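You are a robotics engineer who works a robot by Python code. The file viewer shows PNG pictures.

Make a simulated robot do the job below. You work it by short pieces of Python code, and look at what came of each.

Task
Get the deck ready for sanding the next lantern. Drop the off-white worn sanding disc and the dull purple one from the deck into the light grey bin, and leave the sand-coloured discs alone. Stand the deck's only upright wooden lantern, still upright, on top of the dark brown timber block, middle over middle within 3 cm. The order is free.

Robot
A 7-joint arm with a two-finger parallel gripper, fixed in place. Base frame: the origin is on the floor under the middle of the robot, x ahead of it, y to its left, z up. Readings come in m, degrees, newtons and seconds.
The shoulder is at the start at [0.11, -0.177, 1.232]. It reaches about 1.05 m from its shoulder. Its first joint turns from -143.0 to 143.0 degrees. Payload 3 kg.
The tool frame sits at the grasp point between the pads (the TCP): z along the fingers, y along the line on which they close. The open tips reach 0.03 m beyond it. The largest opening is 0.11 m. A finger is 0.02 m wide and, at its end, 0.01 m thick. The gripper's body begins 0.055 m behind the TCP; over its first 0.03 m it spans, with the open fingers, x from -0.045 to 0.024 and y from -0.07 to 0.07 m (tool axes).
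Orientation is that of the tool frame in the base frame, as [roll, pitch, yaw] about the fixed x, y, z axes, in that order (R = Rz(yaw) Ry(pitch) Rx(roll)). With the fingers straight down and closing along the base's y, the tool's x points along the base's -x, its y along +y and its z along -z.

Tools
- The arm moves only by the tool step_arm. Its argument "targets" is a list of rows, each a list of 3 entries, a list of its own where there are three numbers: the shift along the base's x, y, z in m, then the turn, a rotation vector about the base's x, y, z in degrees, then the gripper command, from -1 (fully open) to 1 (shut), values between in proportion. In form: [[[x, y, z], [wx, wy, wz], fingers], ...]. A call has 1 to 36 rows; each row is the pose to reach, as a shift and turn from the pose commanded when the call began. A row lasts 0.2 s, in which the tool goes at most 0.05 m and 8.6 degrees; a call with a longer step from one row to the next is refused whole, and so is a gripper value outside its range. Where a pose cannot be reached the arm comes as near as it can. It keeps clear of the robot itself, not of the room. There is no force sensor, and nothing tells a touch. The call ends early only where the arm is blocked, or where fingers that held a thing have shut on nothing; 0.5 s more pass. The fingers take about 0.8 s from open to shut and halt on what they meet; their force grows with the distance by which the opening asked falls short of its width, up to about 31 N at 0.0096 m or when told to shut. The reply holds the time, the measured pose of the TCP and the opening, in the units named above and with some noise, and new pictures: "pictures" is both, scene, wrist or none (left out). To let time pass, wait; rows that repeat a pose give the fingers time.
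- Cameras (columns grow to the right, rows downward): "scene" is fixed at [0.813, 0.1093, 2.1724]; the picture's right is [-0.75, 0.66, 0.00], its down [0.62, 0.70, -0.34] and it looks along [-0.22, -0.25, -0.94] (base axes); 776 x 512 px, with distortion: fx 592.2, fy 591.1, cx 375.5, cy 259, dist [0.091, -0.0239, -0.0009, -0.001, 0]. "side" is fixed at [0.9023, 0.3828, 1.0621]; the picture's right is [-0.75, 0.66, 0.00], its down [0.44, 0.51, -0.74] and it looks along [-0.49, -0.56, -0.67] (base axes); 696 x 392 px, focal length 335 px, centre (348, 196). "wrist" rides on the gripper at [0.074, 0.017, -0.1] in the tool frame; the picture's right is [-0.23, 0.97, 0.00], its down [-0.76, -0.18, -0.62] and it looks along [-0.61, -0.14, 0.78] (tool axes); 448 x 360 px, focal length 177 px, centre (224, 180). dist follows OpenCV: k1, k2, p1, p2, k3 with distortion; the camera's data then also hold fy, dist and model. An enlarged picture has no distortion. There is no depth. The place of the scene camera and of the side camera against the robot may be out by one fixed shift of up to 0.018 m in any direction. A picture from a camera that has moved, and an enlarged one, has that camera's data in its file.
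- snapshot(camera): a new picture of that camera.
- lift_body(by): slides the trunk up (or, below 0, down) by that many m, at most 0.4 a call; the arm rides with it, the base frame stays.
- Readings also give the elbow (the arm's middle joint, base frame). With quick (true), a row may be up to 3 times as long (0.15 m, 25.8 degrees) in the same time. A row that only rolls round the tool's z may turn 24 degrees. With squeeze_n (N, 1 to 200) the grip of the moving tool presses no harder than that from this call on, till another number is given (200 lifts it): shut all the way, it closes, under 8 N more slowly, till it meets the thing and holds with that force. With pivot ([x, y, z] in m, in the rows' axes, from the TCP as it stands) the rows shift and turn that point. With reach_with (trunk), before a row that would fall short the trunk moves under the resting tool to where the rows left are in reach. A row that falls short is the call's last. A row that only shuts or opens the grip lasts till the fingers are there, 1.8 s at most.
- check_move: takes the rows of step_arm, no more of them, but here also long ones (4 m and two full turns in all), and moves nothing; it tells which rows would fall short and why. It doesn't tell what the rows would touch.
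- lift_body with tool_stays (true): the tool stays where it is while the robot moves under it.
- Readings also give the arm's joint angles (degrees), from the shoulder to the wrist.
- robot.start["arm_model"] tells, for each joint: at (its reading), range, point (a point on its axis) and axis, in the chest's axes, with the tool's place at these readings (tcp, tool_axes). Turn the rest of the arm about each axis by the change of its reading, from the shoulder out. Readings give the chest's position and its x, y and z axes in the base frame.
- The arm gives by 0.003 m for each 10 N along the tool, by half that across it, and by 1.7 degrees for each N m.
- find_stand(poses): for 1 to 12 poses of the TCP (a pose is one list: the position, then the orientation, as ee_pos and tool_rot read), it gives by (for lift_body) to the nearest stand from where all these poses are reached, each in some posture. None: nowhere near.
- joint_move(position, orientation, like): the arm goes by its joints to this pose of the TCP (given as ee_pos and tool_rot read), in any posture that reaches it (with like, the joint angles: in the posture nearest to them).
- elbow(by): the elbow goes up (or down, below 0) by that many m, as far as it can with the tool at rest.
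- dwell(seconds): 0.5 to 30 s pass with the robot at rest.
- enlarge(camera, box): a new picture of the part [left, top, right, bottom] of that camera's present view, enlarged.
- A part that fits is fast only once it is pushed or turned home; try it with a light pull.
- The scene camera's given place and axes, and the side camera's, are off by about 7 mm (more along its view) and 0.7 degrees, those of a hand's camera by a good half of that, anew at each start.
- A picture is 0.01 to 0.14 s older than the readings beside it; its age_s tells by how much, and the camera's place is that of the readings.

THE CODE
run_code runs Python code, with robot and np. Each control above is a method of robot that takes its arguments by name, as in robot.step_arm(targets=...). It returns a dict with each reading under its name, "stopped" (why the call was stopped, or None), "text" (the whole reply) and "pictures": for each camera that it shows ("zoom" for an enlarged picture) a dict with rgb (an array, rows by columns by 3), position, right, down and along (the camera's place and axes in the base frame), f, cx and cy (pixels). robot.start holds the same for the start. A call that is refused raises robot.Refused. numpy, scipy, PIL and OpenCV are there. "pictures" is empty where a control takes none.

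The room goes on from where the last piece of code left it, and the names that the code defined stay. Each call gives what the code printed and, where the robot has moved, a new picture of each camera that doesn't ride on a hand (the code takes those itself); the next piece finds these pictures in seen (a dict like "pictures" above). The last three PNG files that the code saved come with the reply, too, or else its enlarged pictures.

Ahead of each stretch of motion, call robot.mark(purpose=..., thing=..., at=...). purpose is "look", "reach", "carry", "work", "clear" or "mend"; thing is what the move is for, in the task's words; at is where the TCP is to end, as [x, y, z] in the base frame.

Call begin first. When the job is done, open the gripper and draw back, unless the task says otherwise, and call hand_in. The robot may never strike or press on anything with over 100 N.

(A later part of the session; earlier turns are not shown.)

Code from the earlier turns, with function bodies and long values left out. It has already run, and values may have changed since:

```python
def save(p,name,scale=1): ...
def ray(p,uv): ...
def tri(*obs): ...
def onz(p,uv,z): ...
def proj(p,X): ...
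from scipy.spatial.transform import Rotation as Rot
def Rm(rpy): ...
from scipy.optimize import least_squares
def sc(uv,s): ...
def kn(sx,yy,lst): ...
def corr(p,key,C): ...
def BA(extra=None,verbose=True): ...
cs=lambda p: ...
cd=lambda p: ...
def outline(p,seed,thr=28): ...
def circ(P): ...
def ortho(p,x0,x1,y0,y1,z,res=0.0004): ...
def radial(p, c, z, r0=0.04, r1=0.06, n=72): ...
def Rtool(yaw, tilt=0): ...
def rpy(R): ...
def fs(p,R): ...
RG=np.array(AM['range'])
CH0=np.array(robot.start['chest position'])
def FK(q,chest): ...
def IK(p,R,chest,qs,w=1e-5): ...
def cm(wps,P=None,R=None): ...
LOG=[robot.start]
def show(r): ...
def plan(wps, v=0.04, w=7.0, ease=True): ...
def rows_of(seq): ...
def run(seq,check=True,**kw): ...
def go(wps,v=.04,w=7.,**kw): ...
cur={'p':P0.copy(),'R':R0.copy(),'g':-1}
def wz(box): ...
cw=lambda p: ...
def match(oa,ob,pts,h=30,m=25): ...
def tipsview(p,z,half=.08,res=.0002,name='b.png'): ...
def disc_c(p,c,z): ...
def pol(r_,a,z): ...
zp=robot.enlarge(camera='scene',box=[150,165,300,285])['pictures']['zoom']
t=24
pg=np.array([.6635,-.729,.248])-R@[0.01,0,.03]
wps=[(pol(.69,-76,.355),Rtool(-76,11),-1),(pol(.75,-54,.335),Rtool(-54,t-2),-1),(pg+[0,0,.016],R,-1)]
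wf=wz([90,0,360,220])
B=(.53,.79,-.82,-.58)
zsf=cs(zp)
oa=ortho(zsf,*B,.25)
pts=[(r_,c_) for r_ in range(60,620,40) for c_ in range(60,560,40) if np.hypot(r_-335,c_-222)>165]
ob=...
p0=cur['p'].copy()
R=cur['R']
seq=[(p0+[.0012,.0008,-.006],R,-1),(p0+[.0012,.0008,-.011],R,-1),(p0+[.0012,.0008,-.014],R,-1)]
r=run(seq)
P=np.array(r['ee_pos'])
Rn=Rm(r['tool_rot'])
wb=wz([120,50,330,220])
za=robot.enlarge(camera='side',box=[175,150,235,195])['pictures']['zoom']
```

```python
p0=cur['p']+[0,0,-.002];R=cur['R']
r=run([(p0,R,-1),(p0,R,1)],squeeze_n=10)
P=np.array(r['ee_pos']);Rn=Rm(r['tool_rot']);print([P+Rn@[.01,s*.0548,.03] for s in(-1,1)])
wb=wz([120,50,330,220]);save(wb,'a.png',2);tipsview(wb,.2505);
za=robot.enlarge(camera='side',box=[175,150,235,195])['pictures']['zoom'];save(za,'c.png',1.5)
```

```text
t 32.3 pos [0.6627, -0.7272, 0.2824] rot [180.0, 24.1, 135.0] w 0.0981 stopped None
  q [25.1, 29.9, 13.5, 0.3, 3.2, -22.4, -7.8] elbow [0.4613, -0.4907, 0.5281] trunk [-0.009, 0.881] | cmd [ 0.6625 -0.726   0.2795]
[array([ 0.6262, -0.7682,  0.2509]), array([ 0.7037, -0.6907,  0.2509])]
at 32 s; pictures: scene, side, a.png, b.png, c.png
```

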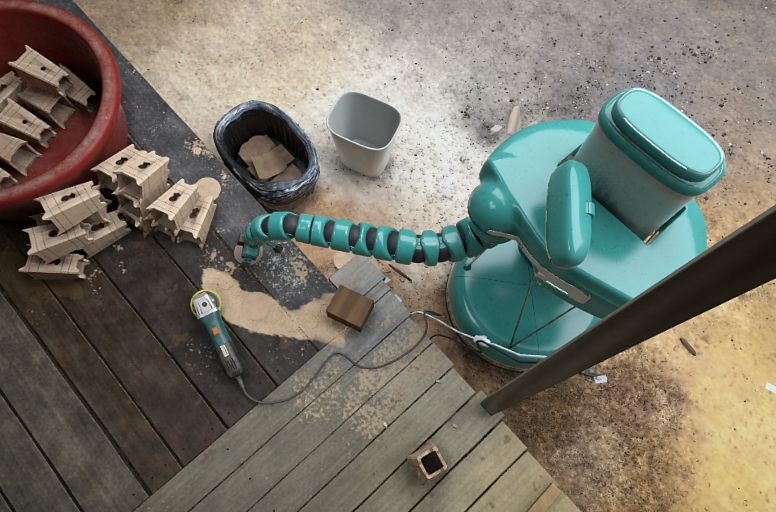

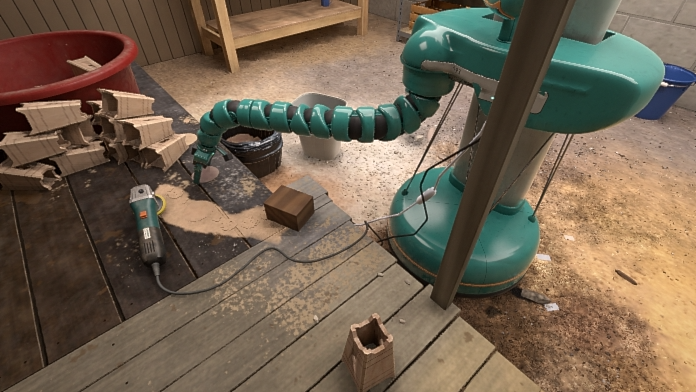

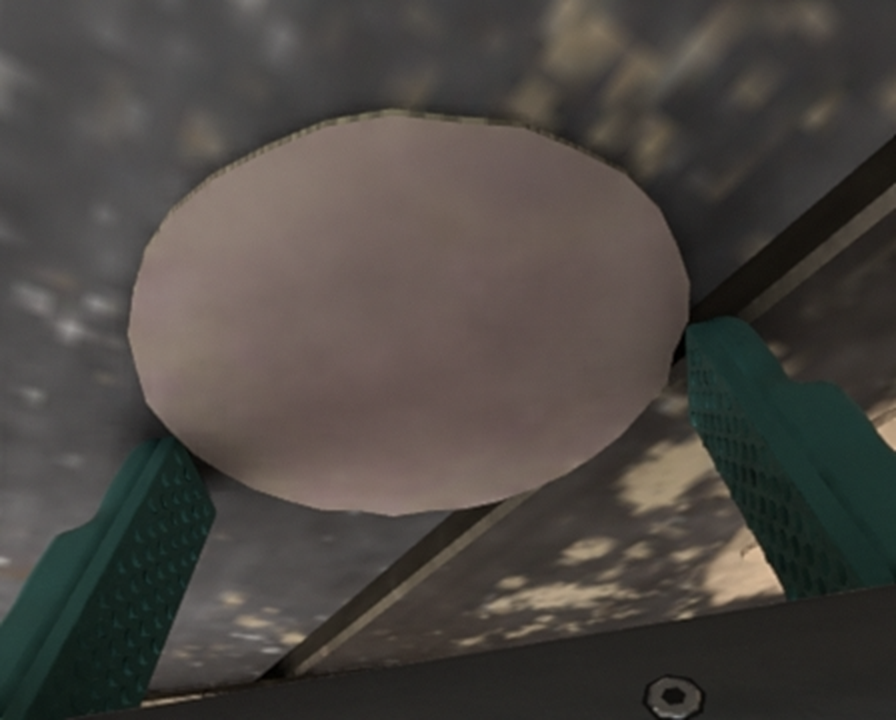

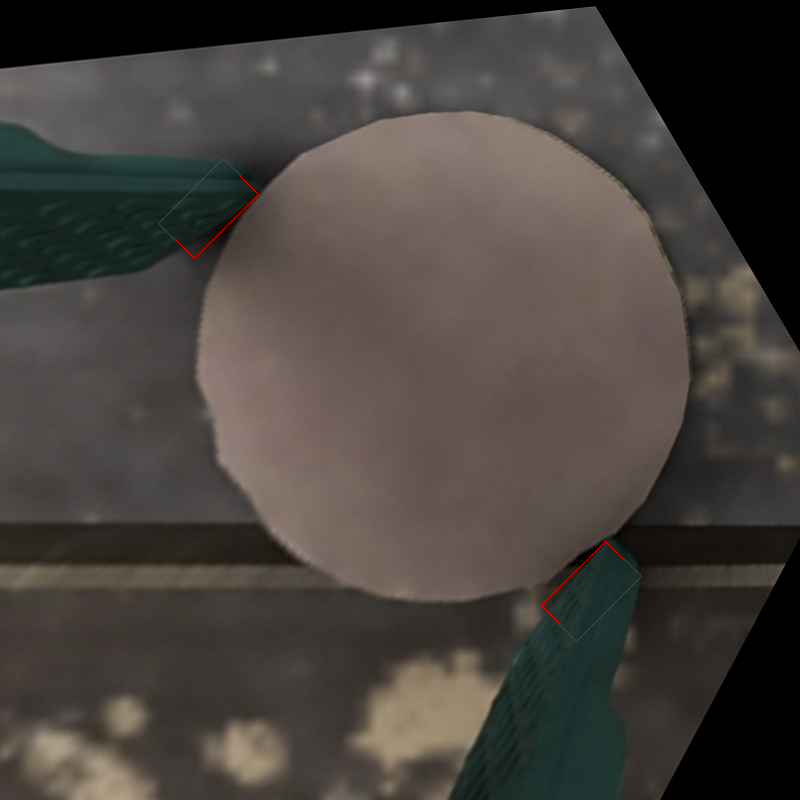

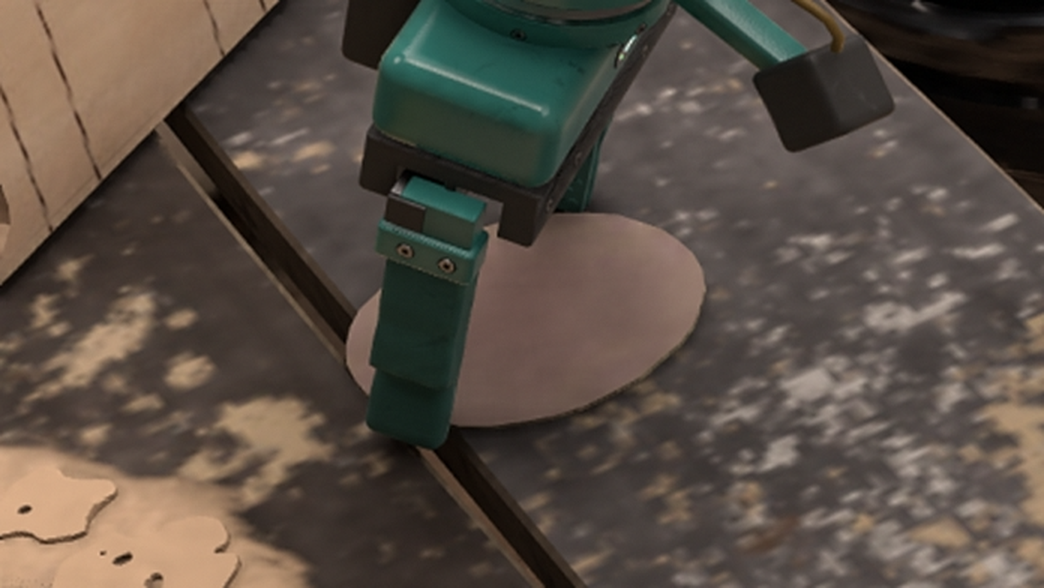

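```python
robot.mark(purpose='carry',thing='dull purple sanding disc',at=[.027,-.84,.345])
wref=wz([140,80,310,205])
p0=cur['p'].copy();R=cur['R']
seq=[(p0+[0,0,.004],R,1),(p0+[-.003,.002,.010],R,1),(p0+[-.012,.008,.015],Rtool(-45,23),1),(p0+[-.027,.016,.018],Rtool(-45.5,21.5),1),(p0+[-.045,.024,.019],Rtool(-46,20),1),(p0+[-.062,.030,.02],Rtool(-46.5,18.5),1),(p0+[-.072,.032,.02],Rtool(-47,18),1)]
r=run(seq)
wn=wz([140,80,310,205]);save(np.hstack([wref['rgb'],wn['rgb']]),'a.png',1.8)
za=robot.enlarge(camera='side',box=[185,140,255,195])['pictures']['zoom'];save(za,'c.png',1.5)
```

```text
t 34.1 pos [0.5898, -0.6943, 0.299] rot [179.9, 18.2, 132.9] w 0.098 stopped None
  q [2.2, 28.6, 30.5, 3.3, 8.5, -27.8, -15.0] elbow [0.4338, -0.45, 0.5259] trunk [-0.009, 0.881] | cmd [ 0.5905 -0.694   0.2995]
at 34 s; pictures: scene, side, a.png, c.png
```

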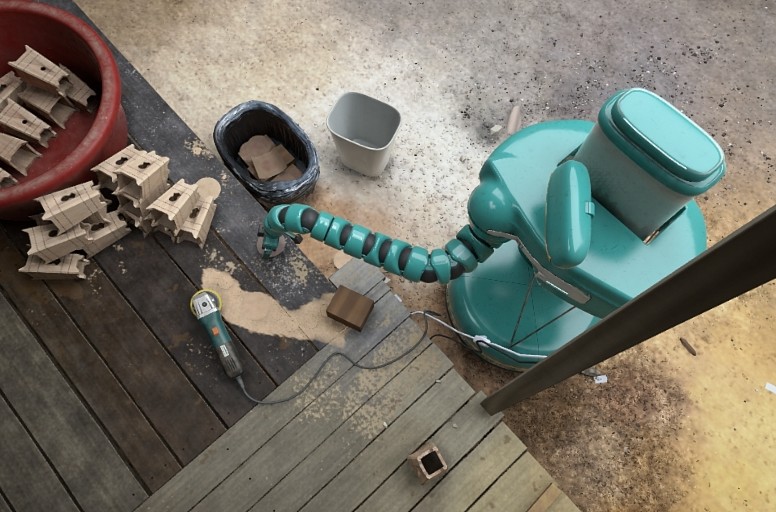

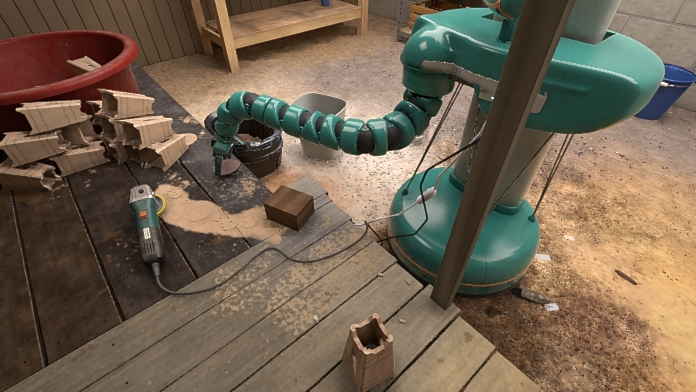

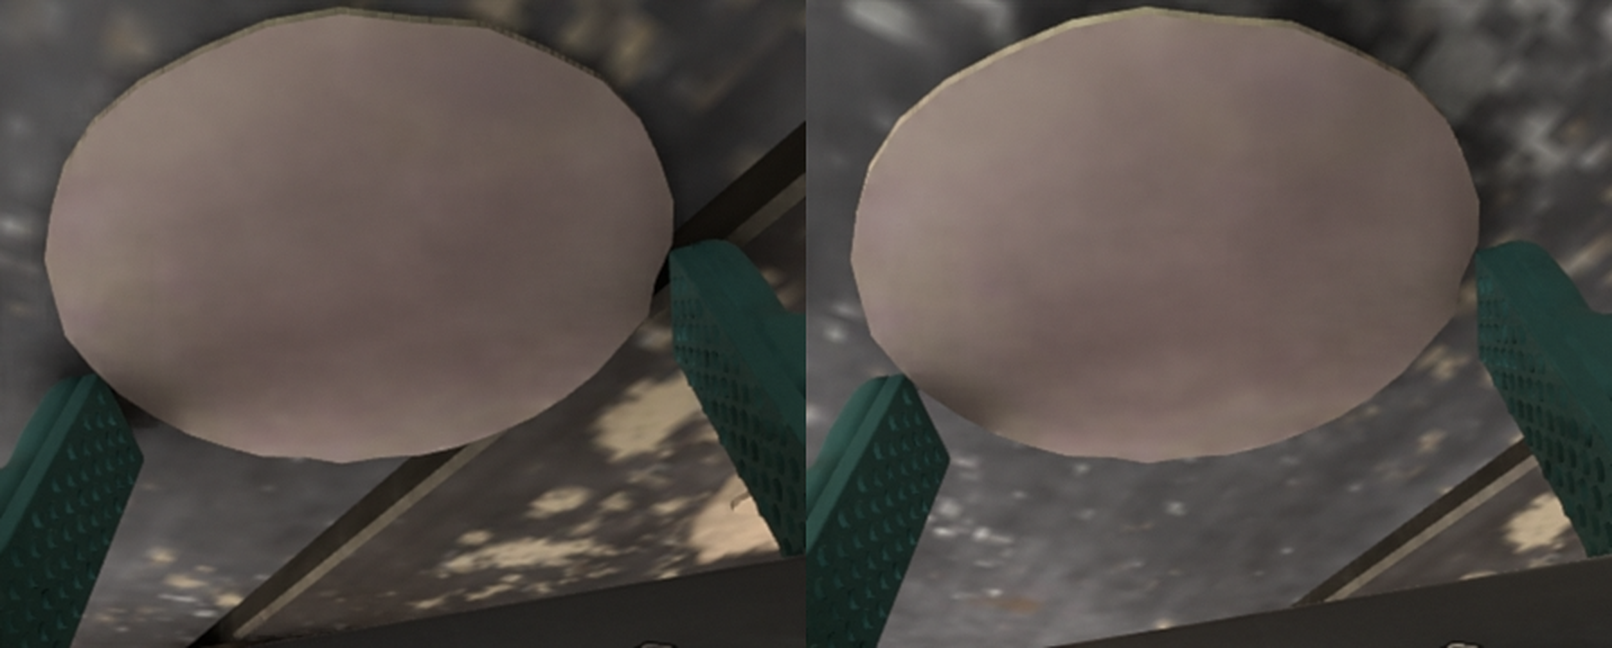

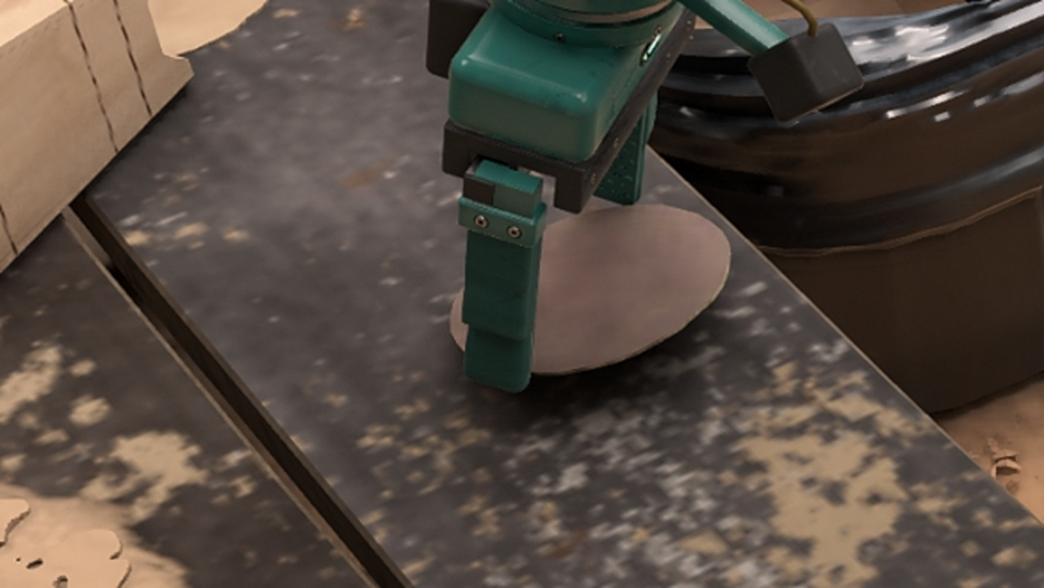

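```python
wps=[(pol(.69,-58,.345),Rtool(-58,15),1),(pol(.68,-77,.365),Rtool(-77,13),1),([.027,-.845,.35],Rtool(-97,11),1)]
r=go(wps,v=.032)
if r:
    w_=robot.snapshot(camera='wrist')['pictures']['wrist'];save(w_,'a.png',2)
```

```text
t 38.4 pos [0.0259, -0.8458, 0.3494] rot [179.7, 11.1, 82.9] w 0.098 stopped None
  q [49.8, 32.2, 31.6, 2.9, -2.4, -31.3, -16.7] elbow [0.1194, -0.5983, 0.5805] trunk [-0.009, 0.881] | cmd [ 0.027 -0.845  0.35 ]
at 38 s; pictures: scene, side, a.png
```

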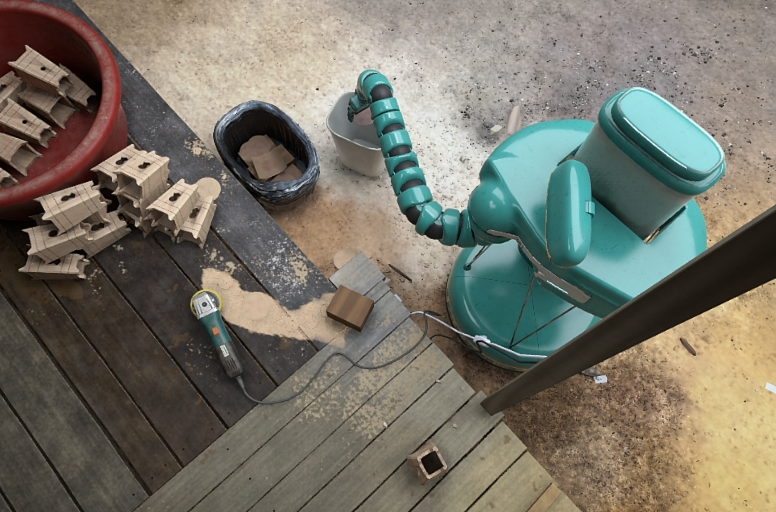

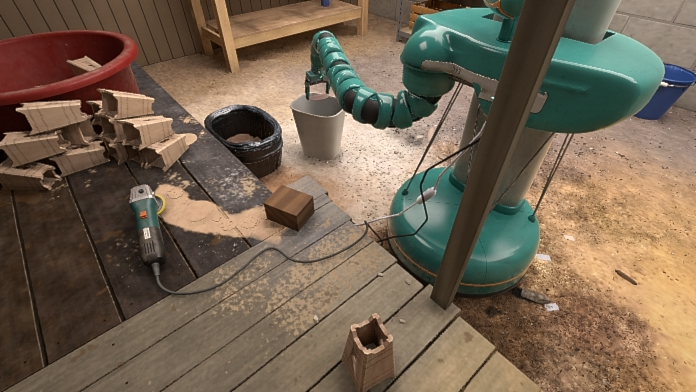

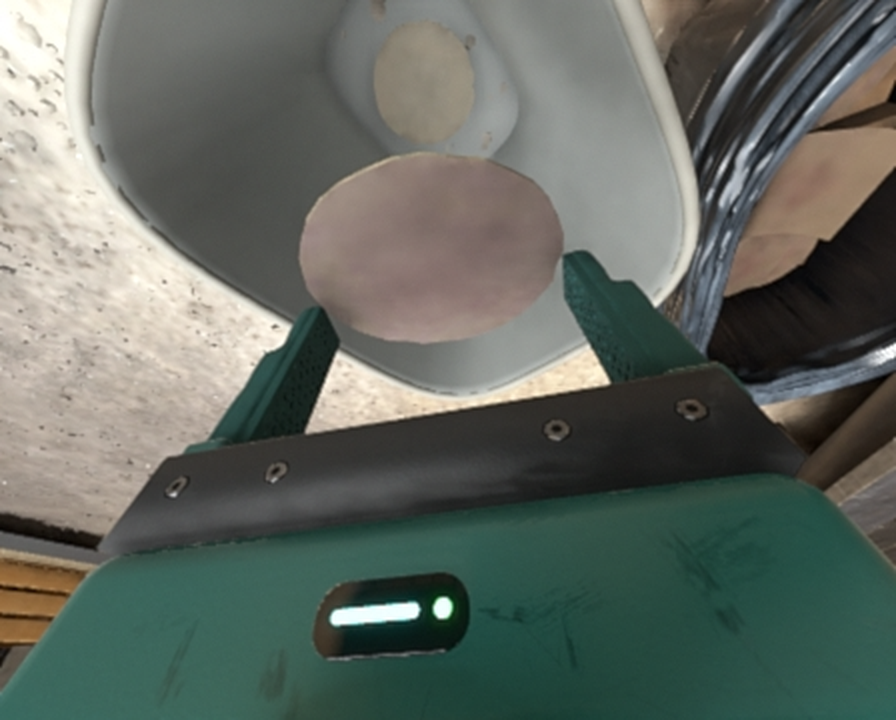

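```python
robot.mark(purpose='clear',thing='dull purple sanding disc',at=[.027,-.845,.35])
r=run([(cur['p'].copy(),cur['R'],-1)],check=False)
w_=robot.snapshot(camera='wrist')['pictures']['wrist'];save(w_,'a.png',2)
# snake model: J1 about -z; J2 3 links; J3 2 links; J4 4 links; J5 roll; J6 3 links; J7 roll
def rot(ax,a): return Rot.from_rotvec(np.array(ax,float)*np.radians(a)).as_matrix()
def FK2(q,ch,L,A=np.eye(3)):
    p=np.array([.1097,-.1747,.0855]);R=rot([0,0,-1],q[0]);pts=[p]
    def adv(l):
        nonlocal p
        p=p+R@[0,0,-l];pts.append(p)
    adv(L[0])
    for i in range(3): R=R@rot([0,-1,0],q[1]);adv(L[1] if i<2 else L[2])
    for i in range(2): R=R@rot([-1,0,0],q[2]);adv(L[3] if i<1 else L[4])
    for i in range(4): R=R@rot([0,-1,0],q[3]);adv(L[5] if i<3 else L[6])
    R=R@rot([0,0,-1],q[4])
    for i in range(3): R=R@rot([0,-1,0],q[5]);adv(L[7] if i<2 else L[8])
    R=R@rot([0,0,-1],q[6])
    return A@p+ch,A@R@np.diag([-1,1,-1.]),np.array(pts)@A.T+ch
D=[(np.array(l['joint angles']),np.array(l['chest position']),np.array(l['chest axes']).T,np.array(l['ee_pos']),Rm(l['tool_rot']),np.array(l['elbow'])) for l in LOG]
L0=np.array([.14,.07,.07,.07,.07,.07,.14,.06,.14])
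s=least_squares(lambda L:np.r_[np.concatenate([FK2(d[0],d[1],L,d[2])[0]-d[3] for d in D]),.02*(L-L0)],L0);L=s.x;print(L,np.abs(s.fun).max())
for d in D[::2]:
    p,R,pts=FK2(d[0],d[1],L,d[2]);dd=np.linalg.norm(pts-d[5],axis=1);print(p-d[3],np.degrees(Rot.from_matrix(R@d[4].T).magnitude()).round(1),dd.argmin(),dd.min().round(3))
```

```text
t 39.2 pos [0.0266, -0.8467, 0.3494] rot [179.7, 11.1, 83.0] w 0.1102 stopped None
  q [49.9, 32.2, 31.5, 2.9, -2.4, -31.3, -16.7] elbow [0.1177, -0.5994, 0.5779] trunk [-0.009, 0.881] | cmd [ 0.027 -0.845  0.35 ]
[0.0787 0.0677 0.0648 0.058  0.0705 0.0656 0.1183 0.0691 0.1925] 0.002711747568726497
[-0.0008 -0.0003  0.0007] 0.3 9 0.004
[ 0.0005  0.0013 -0.0007] 0.2 9 0.002
[ 0.0011  0.0018 -0.0006] 0.1 9 0.003
[-0.0005  0.0002  0.0001] 0.1 9 0.003
[ 0.0003 -0.      0.0008] 0.1 9 0.007
[-0.0012 -0.0001  0.0012] 0.2 9 0.003
[ 0.0002 -0.0004  0.0002] 0.1 9 0.001
[-0.0009 -0.0021  0.0008] 0.2 9 0.003
[-0.0002  0.0003  0.0001] 0.1 9 0.003
at 40 s; pictures: scene, side, a.png
```

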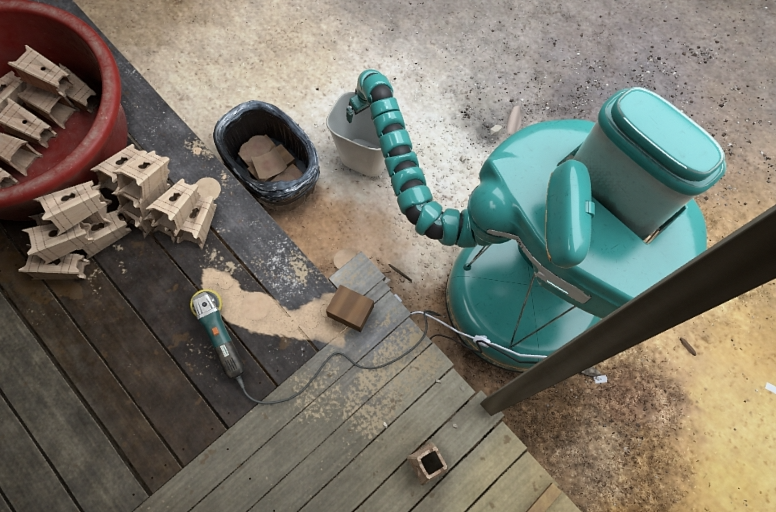

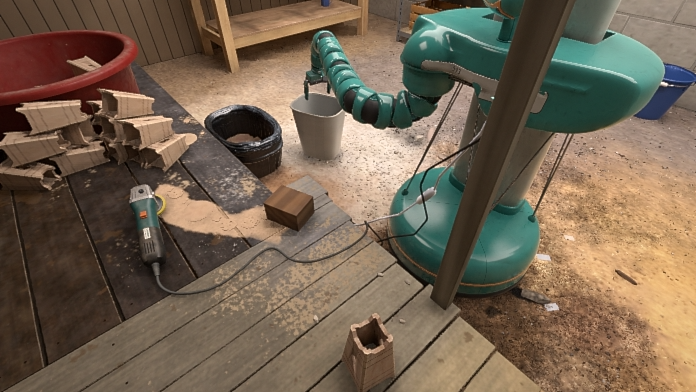

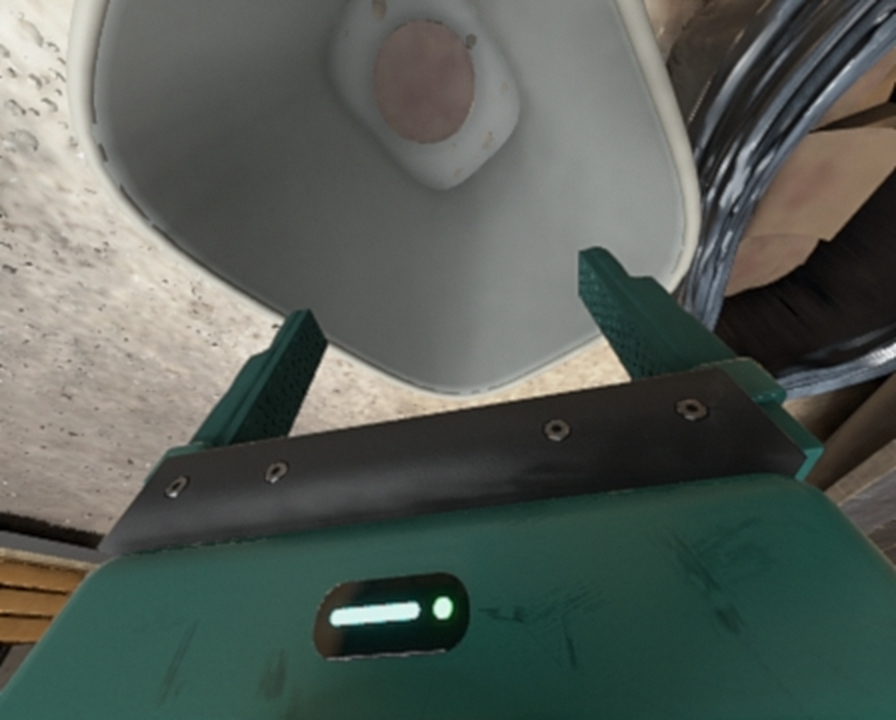

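```python
def dens(P,n=8): P=np.array(P);return np.concatenate([np.linspace(P[i],P[i+1],n) for i in range(len(P)-1)])
LEAD=np.r_[dens([[.36,-.15,.25],[.346,-.036,.357],[.346,.013,.441],[.343,.057,.514],[.354,.064,.566],[.366,.133,.717],[.38,.17,.85]]),dens([[.352,.057,.415],[.37,.03,.526],[.373,.04,.58],[.379,.138,.705],[.39,.17,.75]])]
def clear(pts):
    A=dens(pts[1:-1],4)
    dl=np.linalg.norm(A[:,None]-LEAD[None],axis=2).min()
    dp=np.hypot(np.maximum(np.abs(A[:,0]-.405)-.025,0),np.maximum(np.abs(A[:,1]-.188)-.025,0)).min()
    return round(dl,3),round(dp,3)
def IK2(p,R,ch,qs,q3=None,w=2e-5):
    def f(q):
        a,b,_=FK2(q,ch,L);return np.r_[a-p,0.2*Rot.from_matrix(b@R.T).as_rotvec(),w*(q-qs)*np.array([1,3,2,4,1,3,1]),0 if q3 is None else .01*(q[2]-q3)]
    s=least_squares(f,np.clip(qs,RG[:,0]+.01,RG[:,1]-.01),bounds=(RG[:,0],RG[:,1]),max_nfev=60)
    return s.x,np.linalg.norm(s.fun[:6])
np.set_printoptions(precision=3)
pl=np.array([.675,.1815,.39])
for tilt in (0,15):
  for dz in (-.2,-.25,-.28,-.32,-.36):
    ch=CH0+[0,0,dz]
    for q3 in (-25,-12,0,12,25):
        q,e=IK2(pl,Rtool(-12.7,tilt),ch,np.array([-32-q3,22,q3,3,0,-27,20.]),q3)
        if e<.004: pts=FK2(q,ch,L)[2];print(tilt,dz,q3,q.round(0),round(e,4),clear(pts),pts[9])
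```

```text
0 -0.28 0 [-32.  24.   0.   4.   0. -29.  45.] 0.0 (np.float64(0.096), np.float64(0.116)) [0.497 0.068 0.681]
0 -0.32 -12 [-15.  25. -12.   4.  -6. -31.  50.] 0.0 (np.float64(0.109), np.float64(0.136)) [0.505 0.05  0.667]
0 -0.32 0 [-32.  23.   0.   8.   0. -34.  45.] 0.0 (np.float64(0.069), np.float64(0.116)) [0.491 0.064 0.642]
0 -0.32 12 [-50.  25.  12.   4.   6. -31.  40.] 0.0 (np.float64(0.06), np.float64(0.096)) [0.484 0.083 0.667]
0 -0.36 -12 [-15.  24. -12.   8.  -7. -35.  49.] 0.0 (np.float64(0.081), np.float64(0.132)) [0.499 0.051 0.632]
0 -0.36 0 [-32.  23.   0.  10.   0. -37.  45.] 0.0 (np.float64(0.049), np.float64(0.116)) [0.491 0.064 0.616]
0 -0.36 12 [-49.  24.  12.   8.   7. -35.  41.] 0.0 (np.float64(0.038), np.float64(0.1)) [0.482 0.078 0.632]
15 -0.2 -12 [-18.  23. -12.   0. -23. -21.  61.] 0.0006 (np.float64(0.108), np.float64(0.096)) [0.468 0.067 0.714]
15 -0.2 0 [-37.  20.   0.   6. -12. -25.  52.] 0.0 (np.float64(0.068), np.float64(0.078)) [0.444 0.075 0.679]
15 -0.2 12 [-56.  23.  12.   0.  -3. -20.  48.] 0.0017 (np.float64(0.067), np.float64(0.063)) [0.443 0.1   0.713]
15 -0.25 -12 [-20.  19. -12.   9. -25. -29.  52.] 0.0 (np.float64(0.055), np.float64(0.083)) [0.441 0.066 0.644]
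15 -0.25 0 [-37.  18.   0.  11. -11. -30.  49.] 0.0 (np.float64(0.04), np.float64(0.078)) [0.436 0.071 0.632]
15 -0.25 12 [-55.  19.  12.   9.   2. -28.  48.] 0.0 (np.float64(0.038), np.float64(0.072)) [0.433 0.077 0.644]
15 -0.28 -25 [  1.  24. -25.   1. -27. -25.  65.] 0.0017 (np.float64(0.114), np.float64(0.111)) [0.472 0.043 0.688]
15 -0.28 -12 [-21.  19. -12.  11. -25. -31.  49.] 0.0 (np.float64(0.037), np.float64(0.079)) [0.437 0.069 0.621]
15 -0.28 0 [-37.  18.   0.  13. -12. -32.  48.] 0.0 (np.float64(0.026), np.float64(0.077)) [0.435 0.071 0.611]
15 -0.28 12 [-54.  19.  12.  11.   2. -31.  48.] 0.0 (np.float64(0.028), np.float64(0.076)) [0.434 0.073 0.621]
15 -0.28 25 [-75.  24.  25.   1.   4. -23.  40.] 0.004 (np.float64(0.03), np.float64(0.045)) [0.421 0.11  0.686]
15 -0.32 -25 [ -1.  21. -25.   7. -33. -30.  56.] 0.0 (np.float64(0.067), np.float64(0.096)) [0.451 0.051 0.633]
15 -0.32 -12 [-22.  19. -12.  13. -26. -34.  46.] 0.0 (np.float64(0.016), np.float64(0.075)) [0.435 0.074 0.595]
15 -0.32 0 [-38.  18.   0.  15. -12. -35.  46.] 0.0 (np.float64(0.014), np.float64(0.076)) [0.436 0.073 0.587]
15 -0.32 12 [-53.  19.  12.  14.   2. -34.  47.] 0.0 (np.float64(0.013), np.float64(0.078)) [0.437 0.071 0.595]
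15 -0.32 25 [-74.  22.  25.   6.   9. -29.  42.] 0.0 (np.float64(0.01), np.float64(0.054)) [0.422 0.096 0.639]
15 -0.36 -25 [ -3.  21. -25.  10. -35. -33.  51.] 0.0 (np.float64(0.04), np.float64(0.089)) [0.444 0.059 0.604]
15 -0.36 -12 [-23.  19. -12.  15. -26. -36.  44.] 0.0 (np.float64(0.013), np.float64(0.072)) [0.435 0.079 0.574]
15 -0.36 0 [-38.  19.   0.  16. -12. -37.  45.] 0.0 (np.float64(0.01), np.float64(0.075)) [0.439 0.077 0.566]
15 -0.36 12 [-52.  19.  12.  15.   2. -36.  47.] 0.0 (np.float64(0.012), np.float64(0.079)) [0.44  0.072 0.573]
15 -0.36 25 [-72.  21.  25.   9.  11. -32.  43.] 0.0 (np.float64(0.005), np.float64(0.062)) [0.425 0.087 0.607]
at 40 s; pictures: none, as the robot has not moved
```

```python
ch=CH0+[0.002,0,-.29]
for z in (.385,.43,.48):
    for q3 in (-10,0,5,10,15,20,25):
        q,e=IK2(np.array([.675,.1815,z]),Rtool(-12.7,0),ch,np.array([-32-q3,22,q3,3,0,-27,45.]),q3)
        if e<.004: pts=FK2(q,ch,L)[2];print(z,q3,q.round(0),round(e,4),clear(pts))
for z in (.48,.52):
  for rr in (.68,.69,.70,.71):
    print(z,rr,[round(IK2(np.array(pol(rr,0,z)),Rtool(-30,0),ch,np.array([-q3,22,q3,3,0,-27,30.]),q3)[1],4) for q3 in (0,5,10,15)])
for q3 in (-20,0,20):
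    q,e=IK2(np.array([.536,-.334,.463]),Rtool(21.6,0),ch,np.array([20-q3,10,q3,20,0,-37,-40.]),q3);print('block',q,e,FK2(q,ch,L)[2][4:10,2])
zl2=robot.enlarge(camera='scene',box=[390,425,470,500])['pictures']['zoom']
zl3=robot.enlarge(camera='side',box=[310,300,430,392])['pictures']['zoom']
B=(.595,.755,.1,.26)
save(np.hstack([ortho(cs(zl2),*B,.419,.0003),ortho(cd(zl3),*B,.419,.0003),ortho(cs(zl2),*B,.25,.0003)]),'a.png')
```

```text
0.385 -10 [-18.  26. -10.   1.  -4. -27.  50.] 0.0012 (np.float64(0.127), np.float64(0.135))
0.385 0 [-33.  24.  -0.   5.   0. -31.  45.] 0.0 (np.float64(0.086), np.float64(0.116))
0.385 5 [-40.  24.   5.   5.   3. -30.  43.] 0.0 (np.float64(0.079), np.float64(0.108))
0.385 10 [-47.  26.  10.   1.   4. -27.  40.] 0.0012 (np.float64(0.082), np.float64(0.096))
0.43 -10 [-18.  24. -10.   7.  -6. -34.  49.] 0.0 (np.float64(0.108), np.float64(0.129))
0.43 0 [-33.  23.  -0.   9.   0. -35.  45.] 0.0 (np.float64(0.084), np.float64(0.116))
0.43 5 [-40.  23.   5.   9.   4. -35.  44.] 0.0 (np.float64(0.077), np.float64(0.111))
0.43 10 [-47.  24.  10.   7.   6. -34.  42.] 0.0 (np.float64(0.074), np.float64(0.103))
0.43 15 [-55.  26.  15.   3.   5. -30.  38.] 0.0 (np.float64(0.078), np.float64(0.088))
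0.48 -10 [-19.  24. -10.  10.  -7. -37.  48.] 0.0 (np.float64(0.109), np.float64(0.127))
0.48 0 [-33.  23.  -0.  11.   0. -38.  45.] 0.0 (np.float64(0.089), np.float64(0.116))
0.48 5 [-39.  23.   5.  11.   4. -38.  44.] 0.0 (np.float64(0.084), np.float64(0.112))
0.48 10 [-46.  24.  10.  10.   7. -37.  42.] 0.0 (np.float64(0.081), np.float64(0.106))
0.48 15 [-54.  25.  15.   8.   8. -36.  40.] 0.0 (np.float64(0.079), np.float64(0.095))
0.48 20 [-62.  29.  20.   1.   2. -31.  35.] 0.0016 (np.float64(0.08), np.float64(0.076))
0.48 0.68 [np.float64(0.0), np.float64(0.0), np.float64(0.0), np.float64(0.0014)]
0.48 0.69 [np.float64(0.0), np.float64(0.0), np.float64(0.002), np.float64(0.0077)]
0.48 0.7 [np.float64(0.0036), np.float64(0.0048), np.float64(0.0083), np.float64(0.014)]
0.48 0.71 [np.float64(0.0101), np.float64(0.0113), np.float64(0.0147), np.float64(0.0204)]
0.52 0.68 [np.float64(0.0), np.float64(0.0), np.float64(0.0), np.float64(0.0)]
0.52 0.69 [np.float64(0.0), np.float64(0.0), np.float64(0.0), np.float64(0.0048)]
0.52 0.7 [np.float64(0.0007), np.float64(0.0019), np.float64(0.0054), np.float64(0.0111)]
0.52 0.71 [np.float64(0.0071), np.float64(0.0083), np.float64(0.0118), np.float64(0.0175)]
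block [ 14.578   6.761 -22.262  32.179 -67.423 -39.    -74.744] 0.06275242399629603 [0.67  0.619 0.572 0.547 0.549 0.576]
block [ 20.23    1.094   0.     35.43    0.001 -39.    -41.83 ] 0.11378724718067094 [0.664 0.606 0.535 0.484 0.466 0.488]
block [ 25.882   6.761  22.262  32.179  67.423 -39.     -8.916] 0.062752371922904 [0.67  0.619 0.572 0.547 0.549 0.576]
at 40 s; pictures: a.png
```

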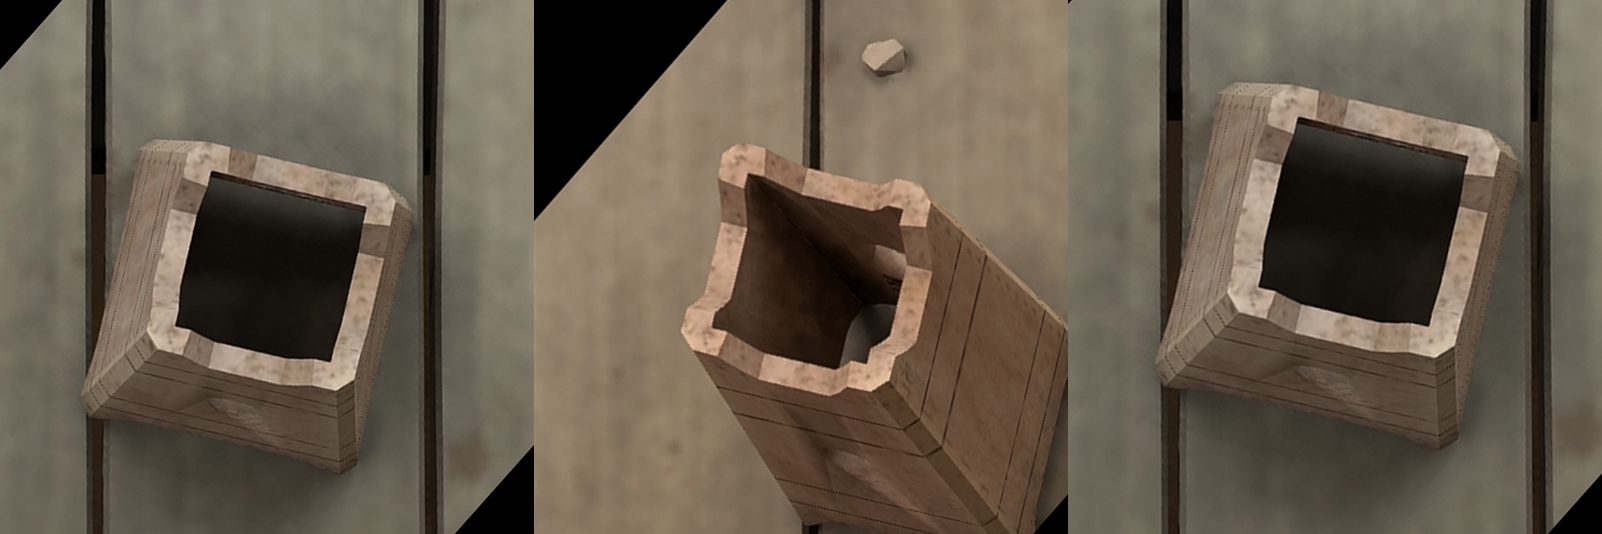

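```python
robot.mark(purpose='reach',thing='upright wooden lantern',at=[.675,.1815,.392])
r=robot.lift_body(by=.235);cur['p'][2]+=.235;show(r)
wps=[(pol(.67,-65,.57),Rtool(-75,6),-1),(pol(.678,-40,.545),Rtool(-57,3),-1),(pol(.686,-15,.52),Rtool(-40,1),-1),(pol(.688,10,.497),Rtool(-25,0),-1)]
r=go(wps,v=.045)
def now_clear():
    l=LOG[-1];return clear(FK2(np.array(l['joint angles']),np.array(l['chest position']),L,np.array(l['chest axes']).T)[2])
print(now_clear())
```

```text
t 43.4 pos [0.0255, -0.8472, 0.5828] rot [179.8, 11.0, 83.0] w 0.1102 stopped None
  q [49.8, 31.6, 31.7, 3.2, -0.9, -31.4, -16.6] elbow [0.1179, -0.5975, 0.813] trunk [-0.244, 0.646] | cmd [ 0.027 -0.845  0.585]
t 49.9 pos [0.7885, -0.0579, 0.498] rot [179.9, 0.1, 155.0] w 0.1102 stopped None
  q [-24.7, 29.3, 10.0, 2.0, 0.7, -31.9, 29.7] elbow [0.5688, -0.0769, 0.7609] trunk [-0.248, 0.642] | cmd [ 0.789 -0.057  0.497]
(np.float64(0.214), np.float64(0.248))
at 50 s; pictures: scene, side
```

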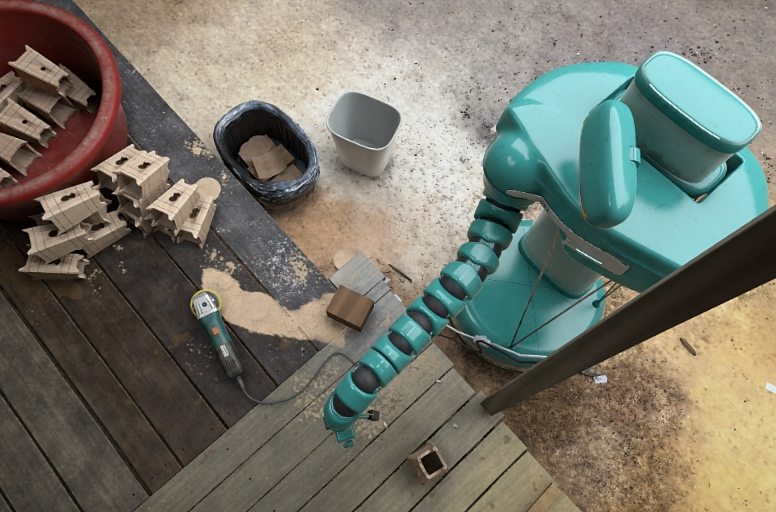

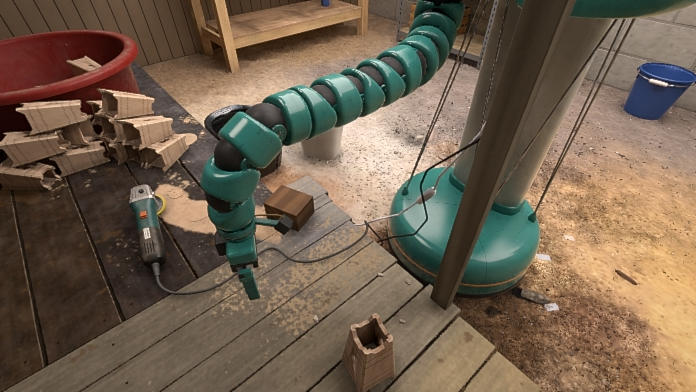

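```python
wps=[(pol(.679,22,.485),Rtool(-18,0),-1),([.675,.1815,.475],Rtool(-12.7,0),-1)]
r=go(wps,v=.04);print(now_clear())
wb=wz([110,40,340,220]);save(wb,'a.png',2);tipsview(wb,.419);
```

```text
t 51.8 pos [0.6745, 0.1813, 0.4757] rot [179.9, -0.1, 167.3] w 0.1102 stopped None
  q [-59.9, 30.1, 18.7, -0.6, -0.1, -29.3, 35.1] elbow [0.4765, 0.1014, 0.7655] trunk [-0.248, 0.642] | cmd [0.675 0.181 0.475]
(np.float64(0.082), np.float64(0.075))
at 52 s; pictures: scene, side, a.png, b.png
```

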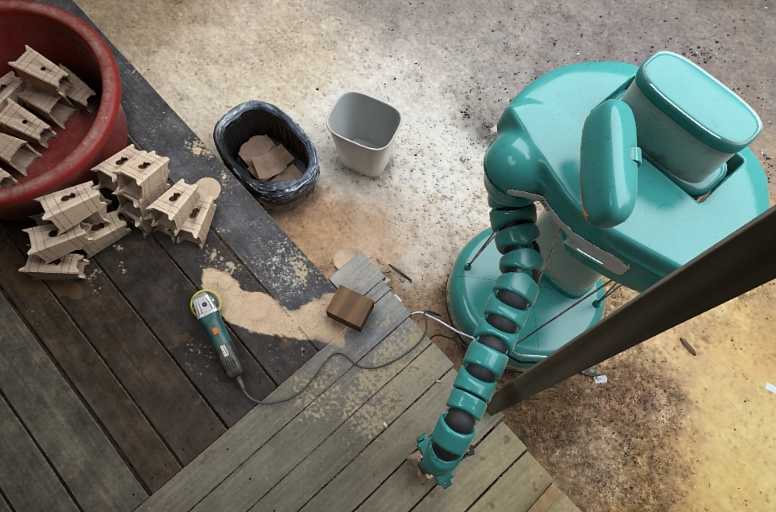

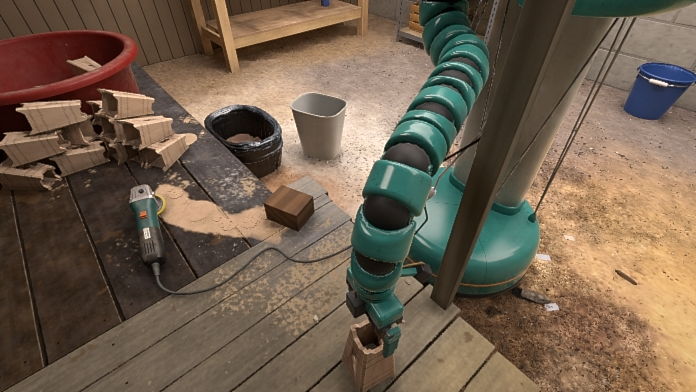

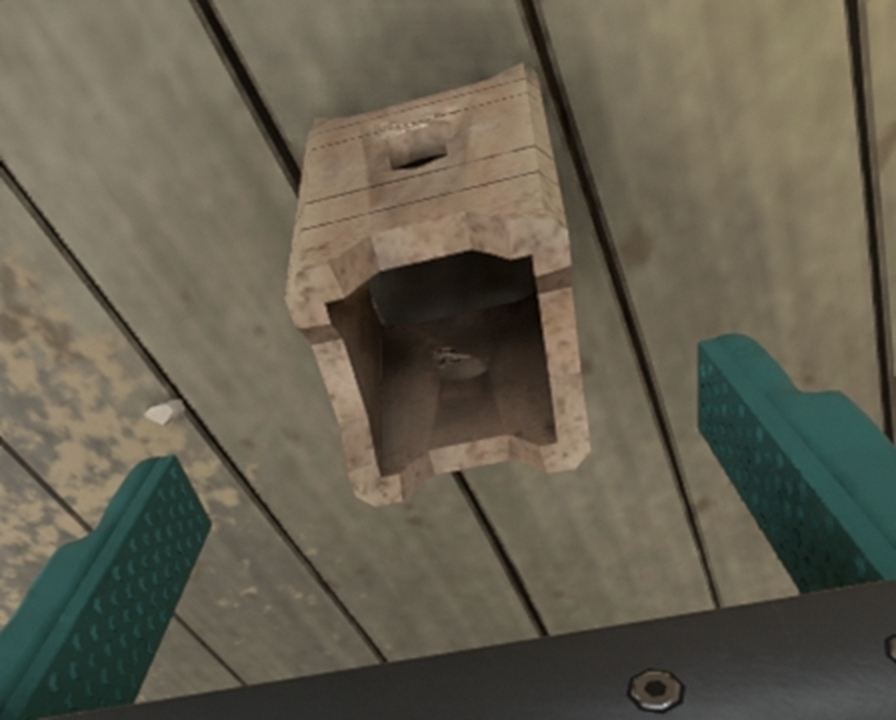

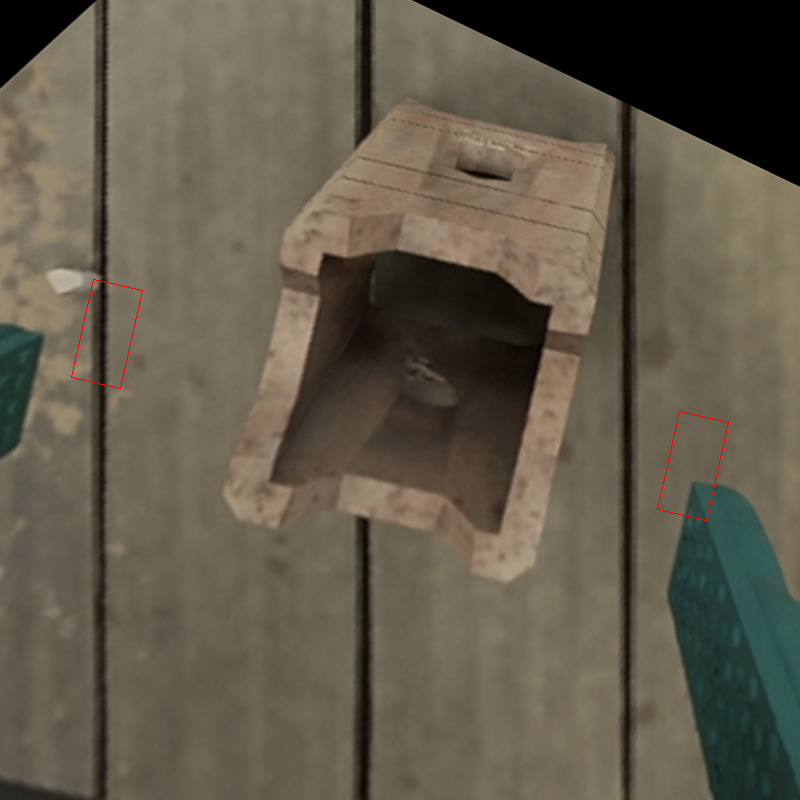

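```python
R=Rtool(-12.7,0);pgL=np.array([.6745,.183,.389])
seq=plan([(pgL,R,-1)],v=.025)+[(pgL,R,1)]
r=run(seq,squeeze_n=25);print(now_clear())
wL=wz([110,40,340,220]);save(wL,'a.png',2);tipsview(wL,.417)
za=robot.enlarge(camera='side',box=[310,280,440,392])['pictures']['zoom'];save(za,'c.png',1.5)
graspL=LOG[-1]
for dz in (-.16,-.13,-.1,-.07):
  for z in (.463,.54):
    for q3 in (0,20,30):
        q,e=IK2(np.array([.536,-.334,z]),Rtool(21.6,0),CH0+[0,0,dz],np.array([20-q3,10,q3,20,0,-37,-40.]),q3);print(dz,z,q.round(0),round(e,4))
```

```text
t 55.1 pos [0.6735, 0.1815, 0.3882] rot [179.9, -0.2, 167.1] w 0.0741 stopped None
  q [-47.1, 26.5, 9.8, 0.7, 3.6, -27.5, 40.2] elbow [0.4892, 0.0874, 0.6946] trunk [-0.248, 0.642] | cmd [0.674 0.183 0.389]
(np.float64(0.082), np.float64(0.094))
-0.16 0.463 [ 20.   4.   0.  29.   0. -39. -42.] 0.0445
-0.16 0.463 [ 10.   5.  20.  27.  46. -39. -18.] 0.0096
-0.16 0.463 [ -1.   5.  30.  25.  62. -36. -13.] 0.0
-0.16 0.54 [ 20.   2.   0.  33.   0. -39. -42.] 0.0868
-0.16 0.54 [ 19.   6.  21.  30.  58. -39. -13.] 0.0438
-0.16 0.54 [  9.   7.  30.  28.  71. -39.  -8.] 0.0123
-0.13 0.463 [ 20.   4.   0.  27.   0. -39. -42.] 0.0265
-0.13 0.463 [  7.   5.  20.  26.  43. -38. -20.] 0.0
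-0.13 0.463 [ -5.   4.  30.  23.  61. -35. -14.] 0.0
-0.13 0.54 [ 20.   2.   0.  32.  -0. -39. -42.] 0.0709
-0.13 0.54 [ 15.   5.  21.  29.  53. -39. -15.] 0.0315
-0.13 0.54 [  4.   6.  30.  27.  67. -39. -10.] 0.0004
-0.1 0.463 [ 20.   5.   0.  26.   0. -39. -42.] 0.0073
-0.1 0.463 [  4.   5.  20.  24.  41. -36. -21.] 0.0
-0.1 0.463 [-10.   3.  30.  21.  59. -33. -16.] 0.0
-0.1 0.54 [ 20.   3.   0.  30.   0. -39. -42.] 0.0543
-0.1 0.54 [ 12.   5.  21.  28.  48. -39. -17.] 0.0178
-0.1 0.54 [  1.   5.  30.  26.  64. -37. -12.] 0.0
-0.07 0.463 [ 20.   5.   0.  24.  -0. -38. -42.] 0.0
-0.07 0.463 [  0.   5.  20.  22.  40. -34. -23.] 0.0
-0.07 0.463 [-15.   3.  30.  19.  59. -31. -18.] 0.0
-0.07 0.54 [ 20.   4.   0.  28.   0. -39. -42.] 0.0368
-0.07 0.54 [  8.   5.  20.  26.  45. -39. -19.] 0.003
-0.07 0.54 [ -3.   5.  30.  24.  62. -36. -13.] 0.0
at 55 s; pictures: scene, side, a.png, b.png, c.png
```

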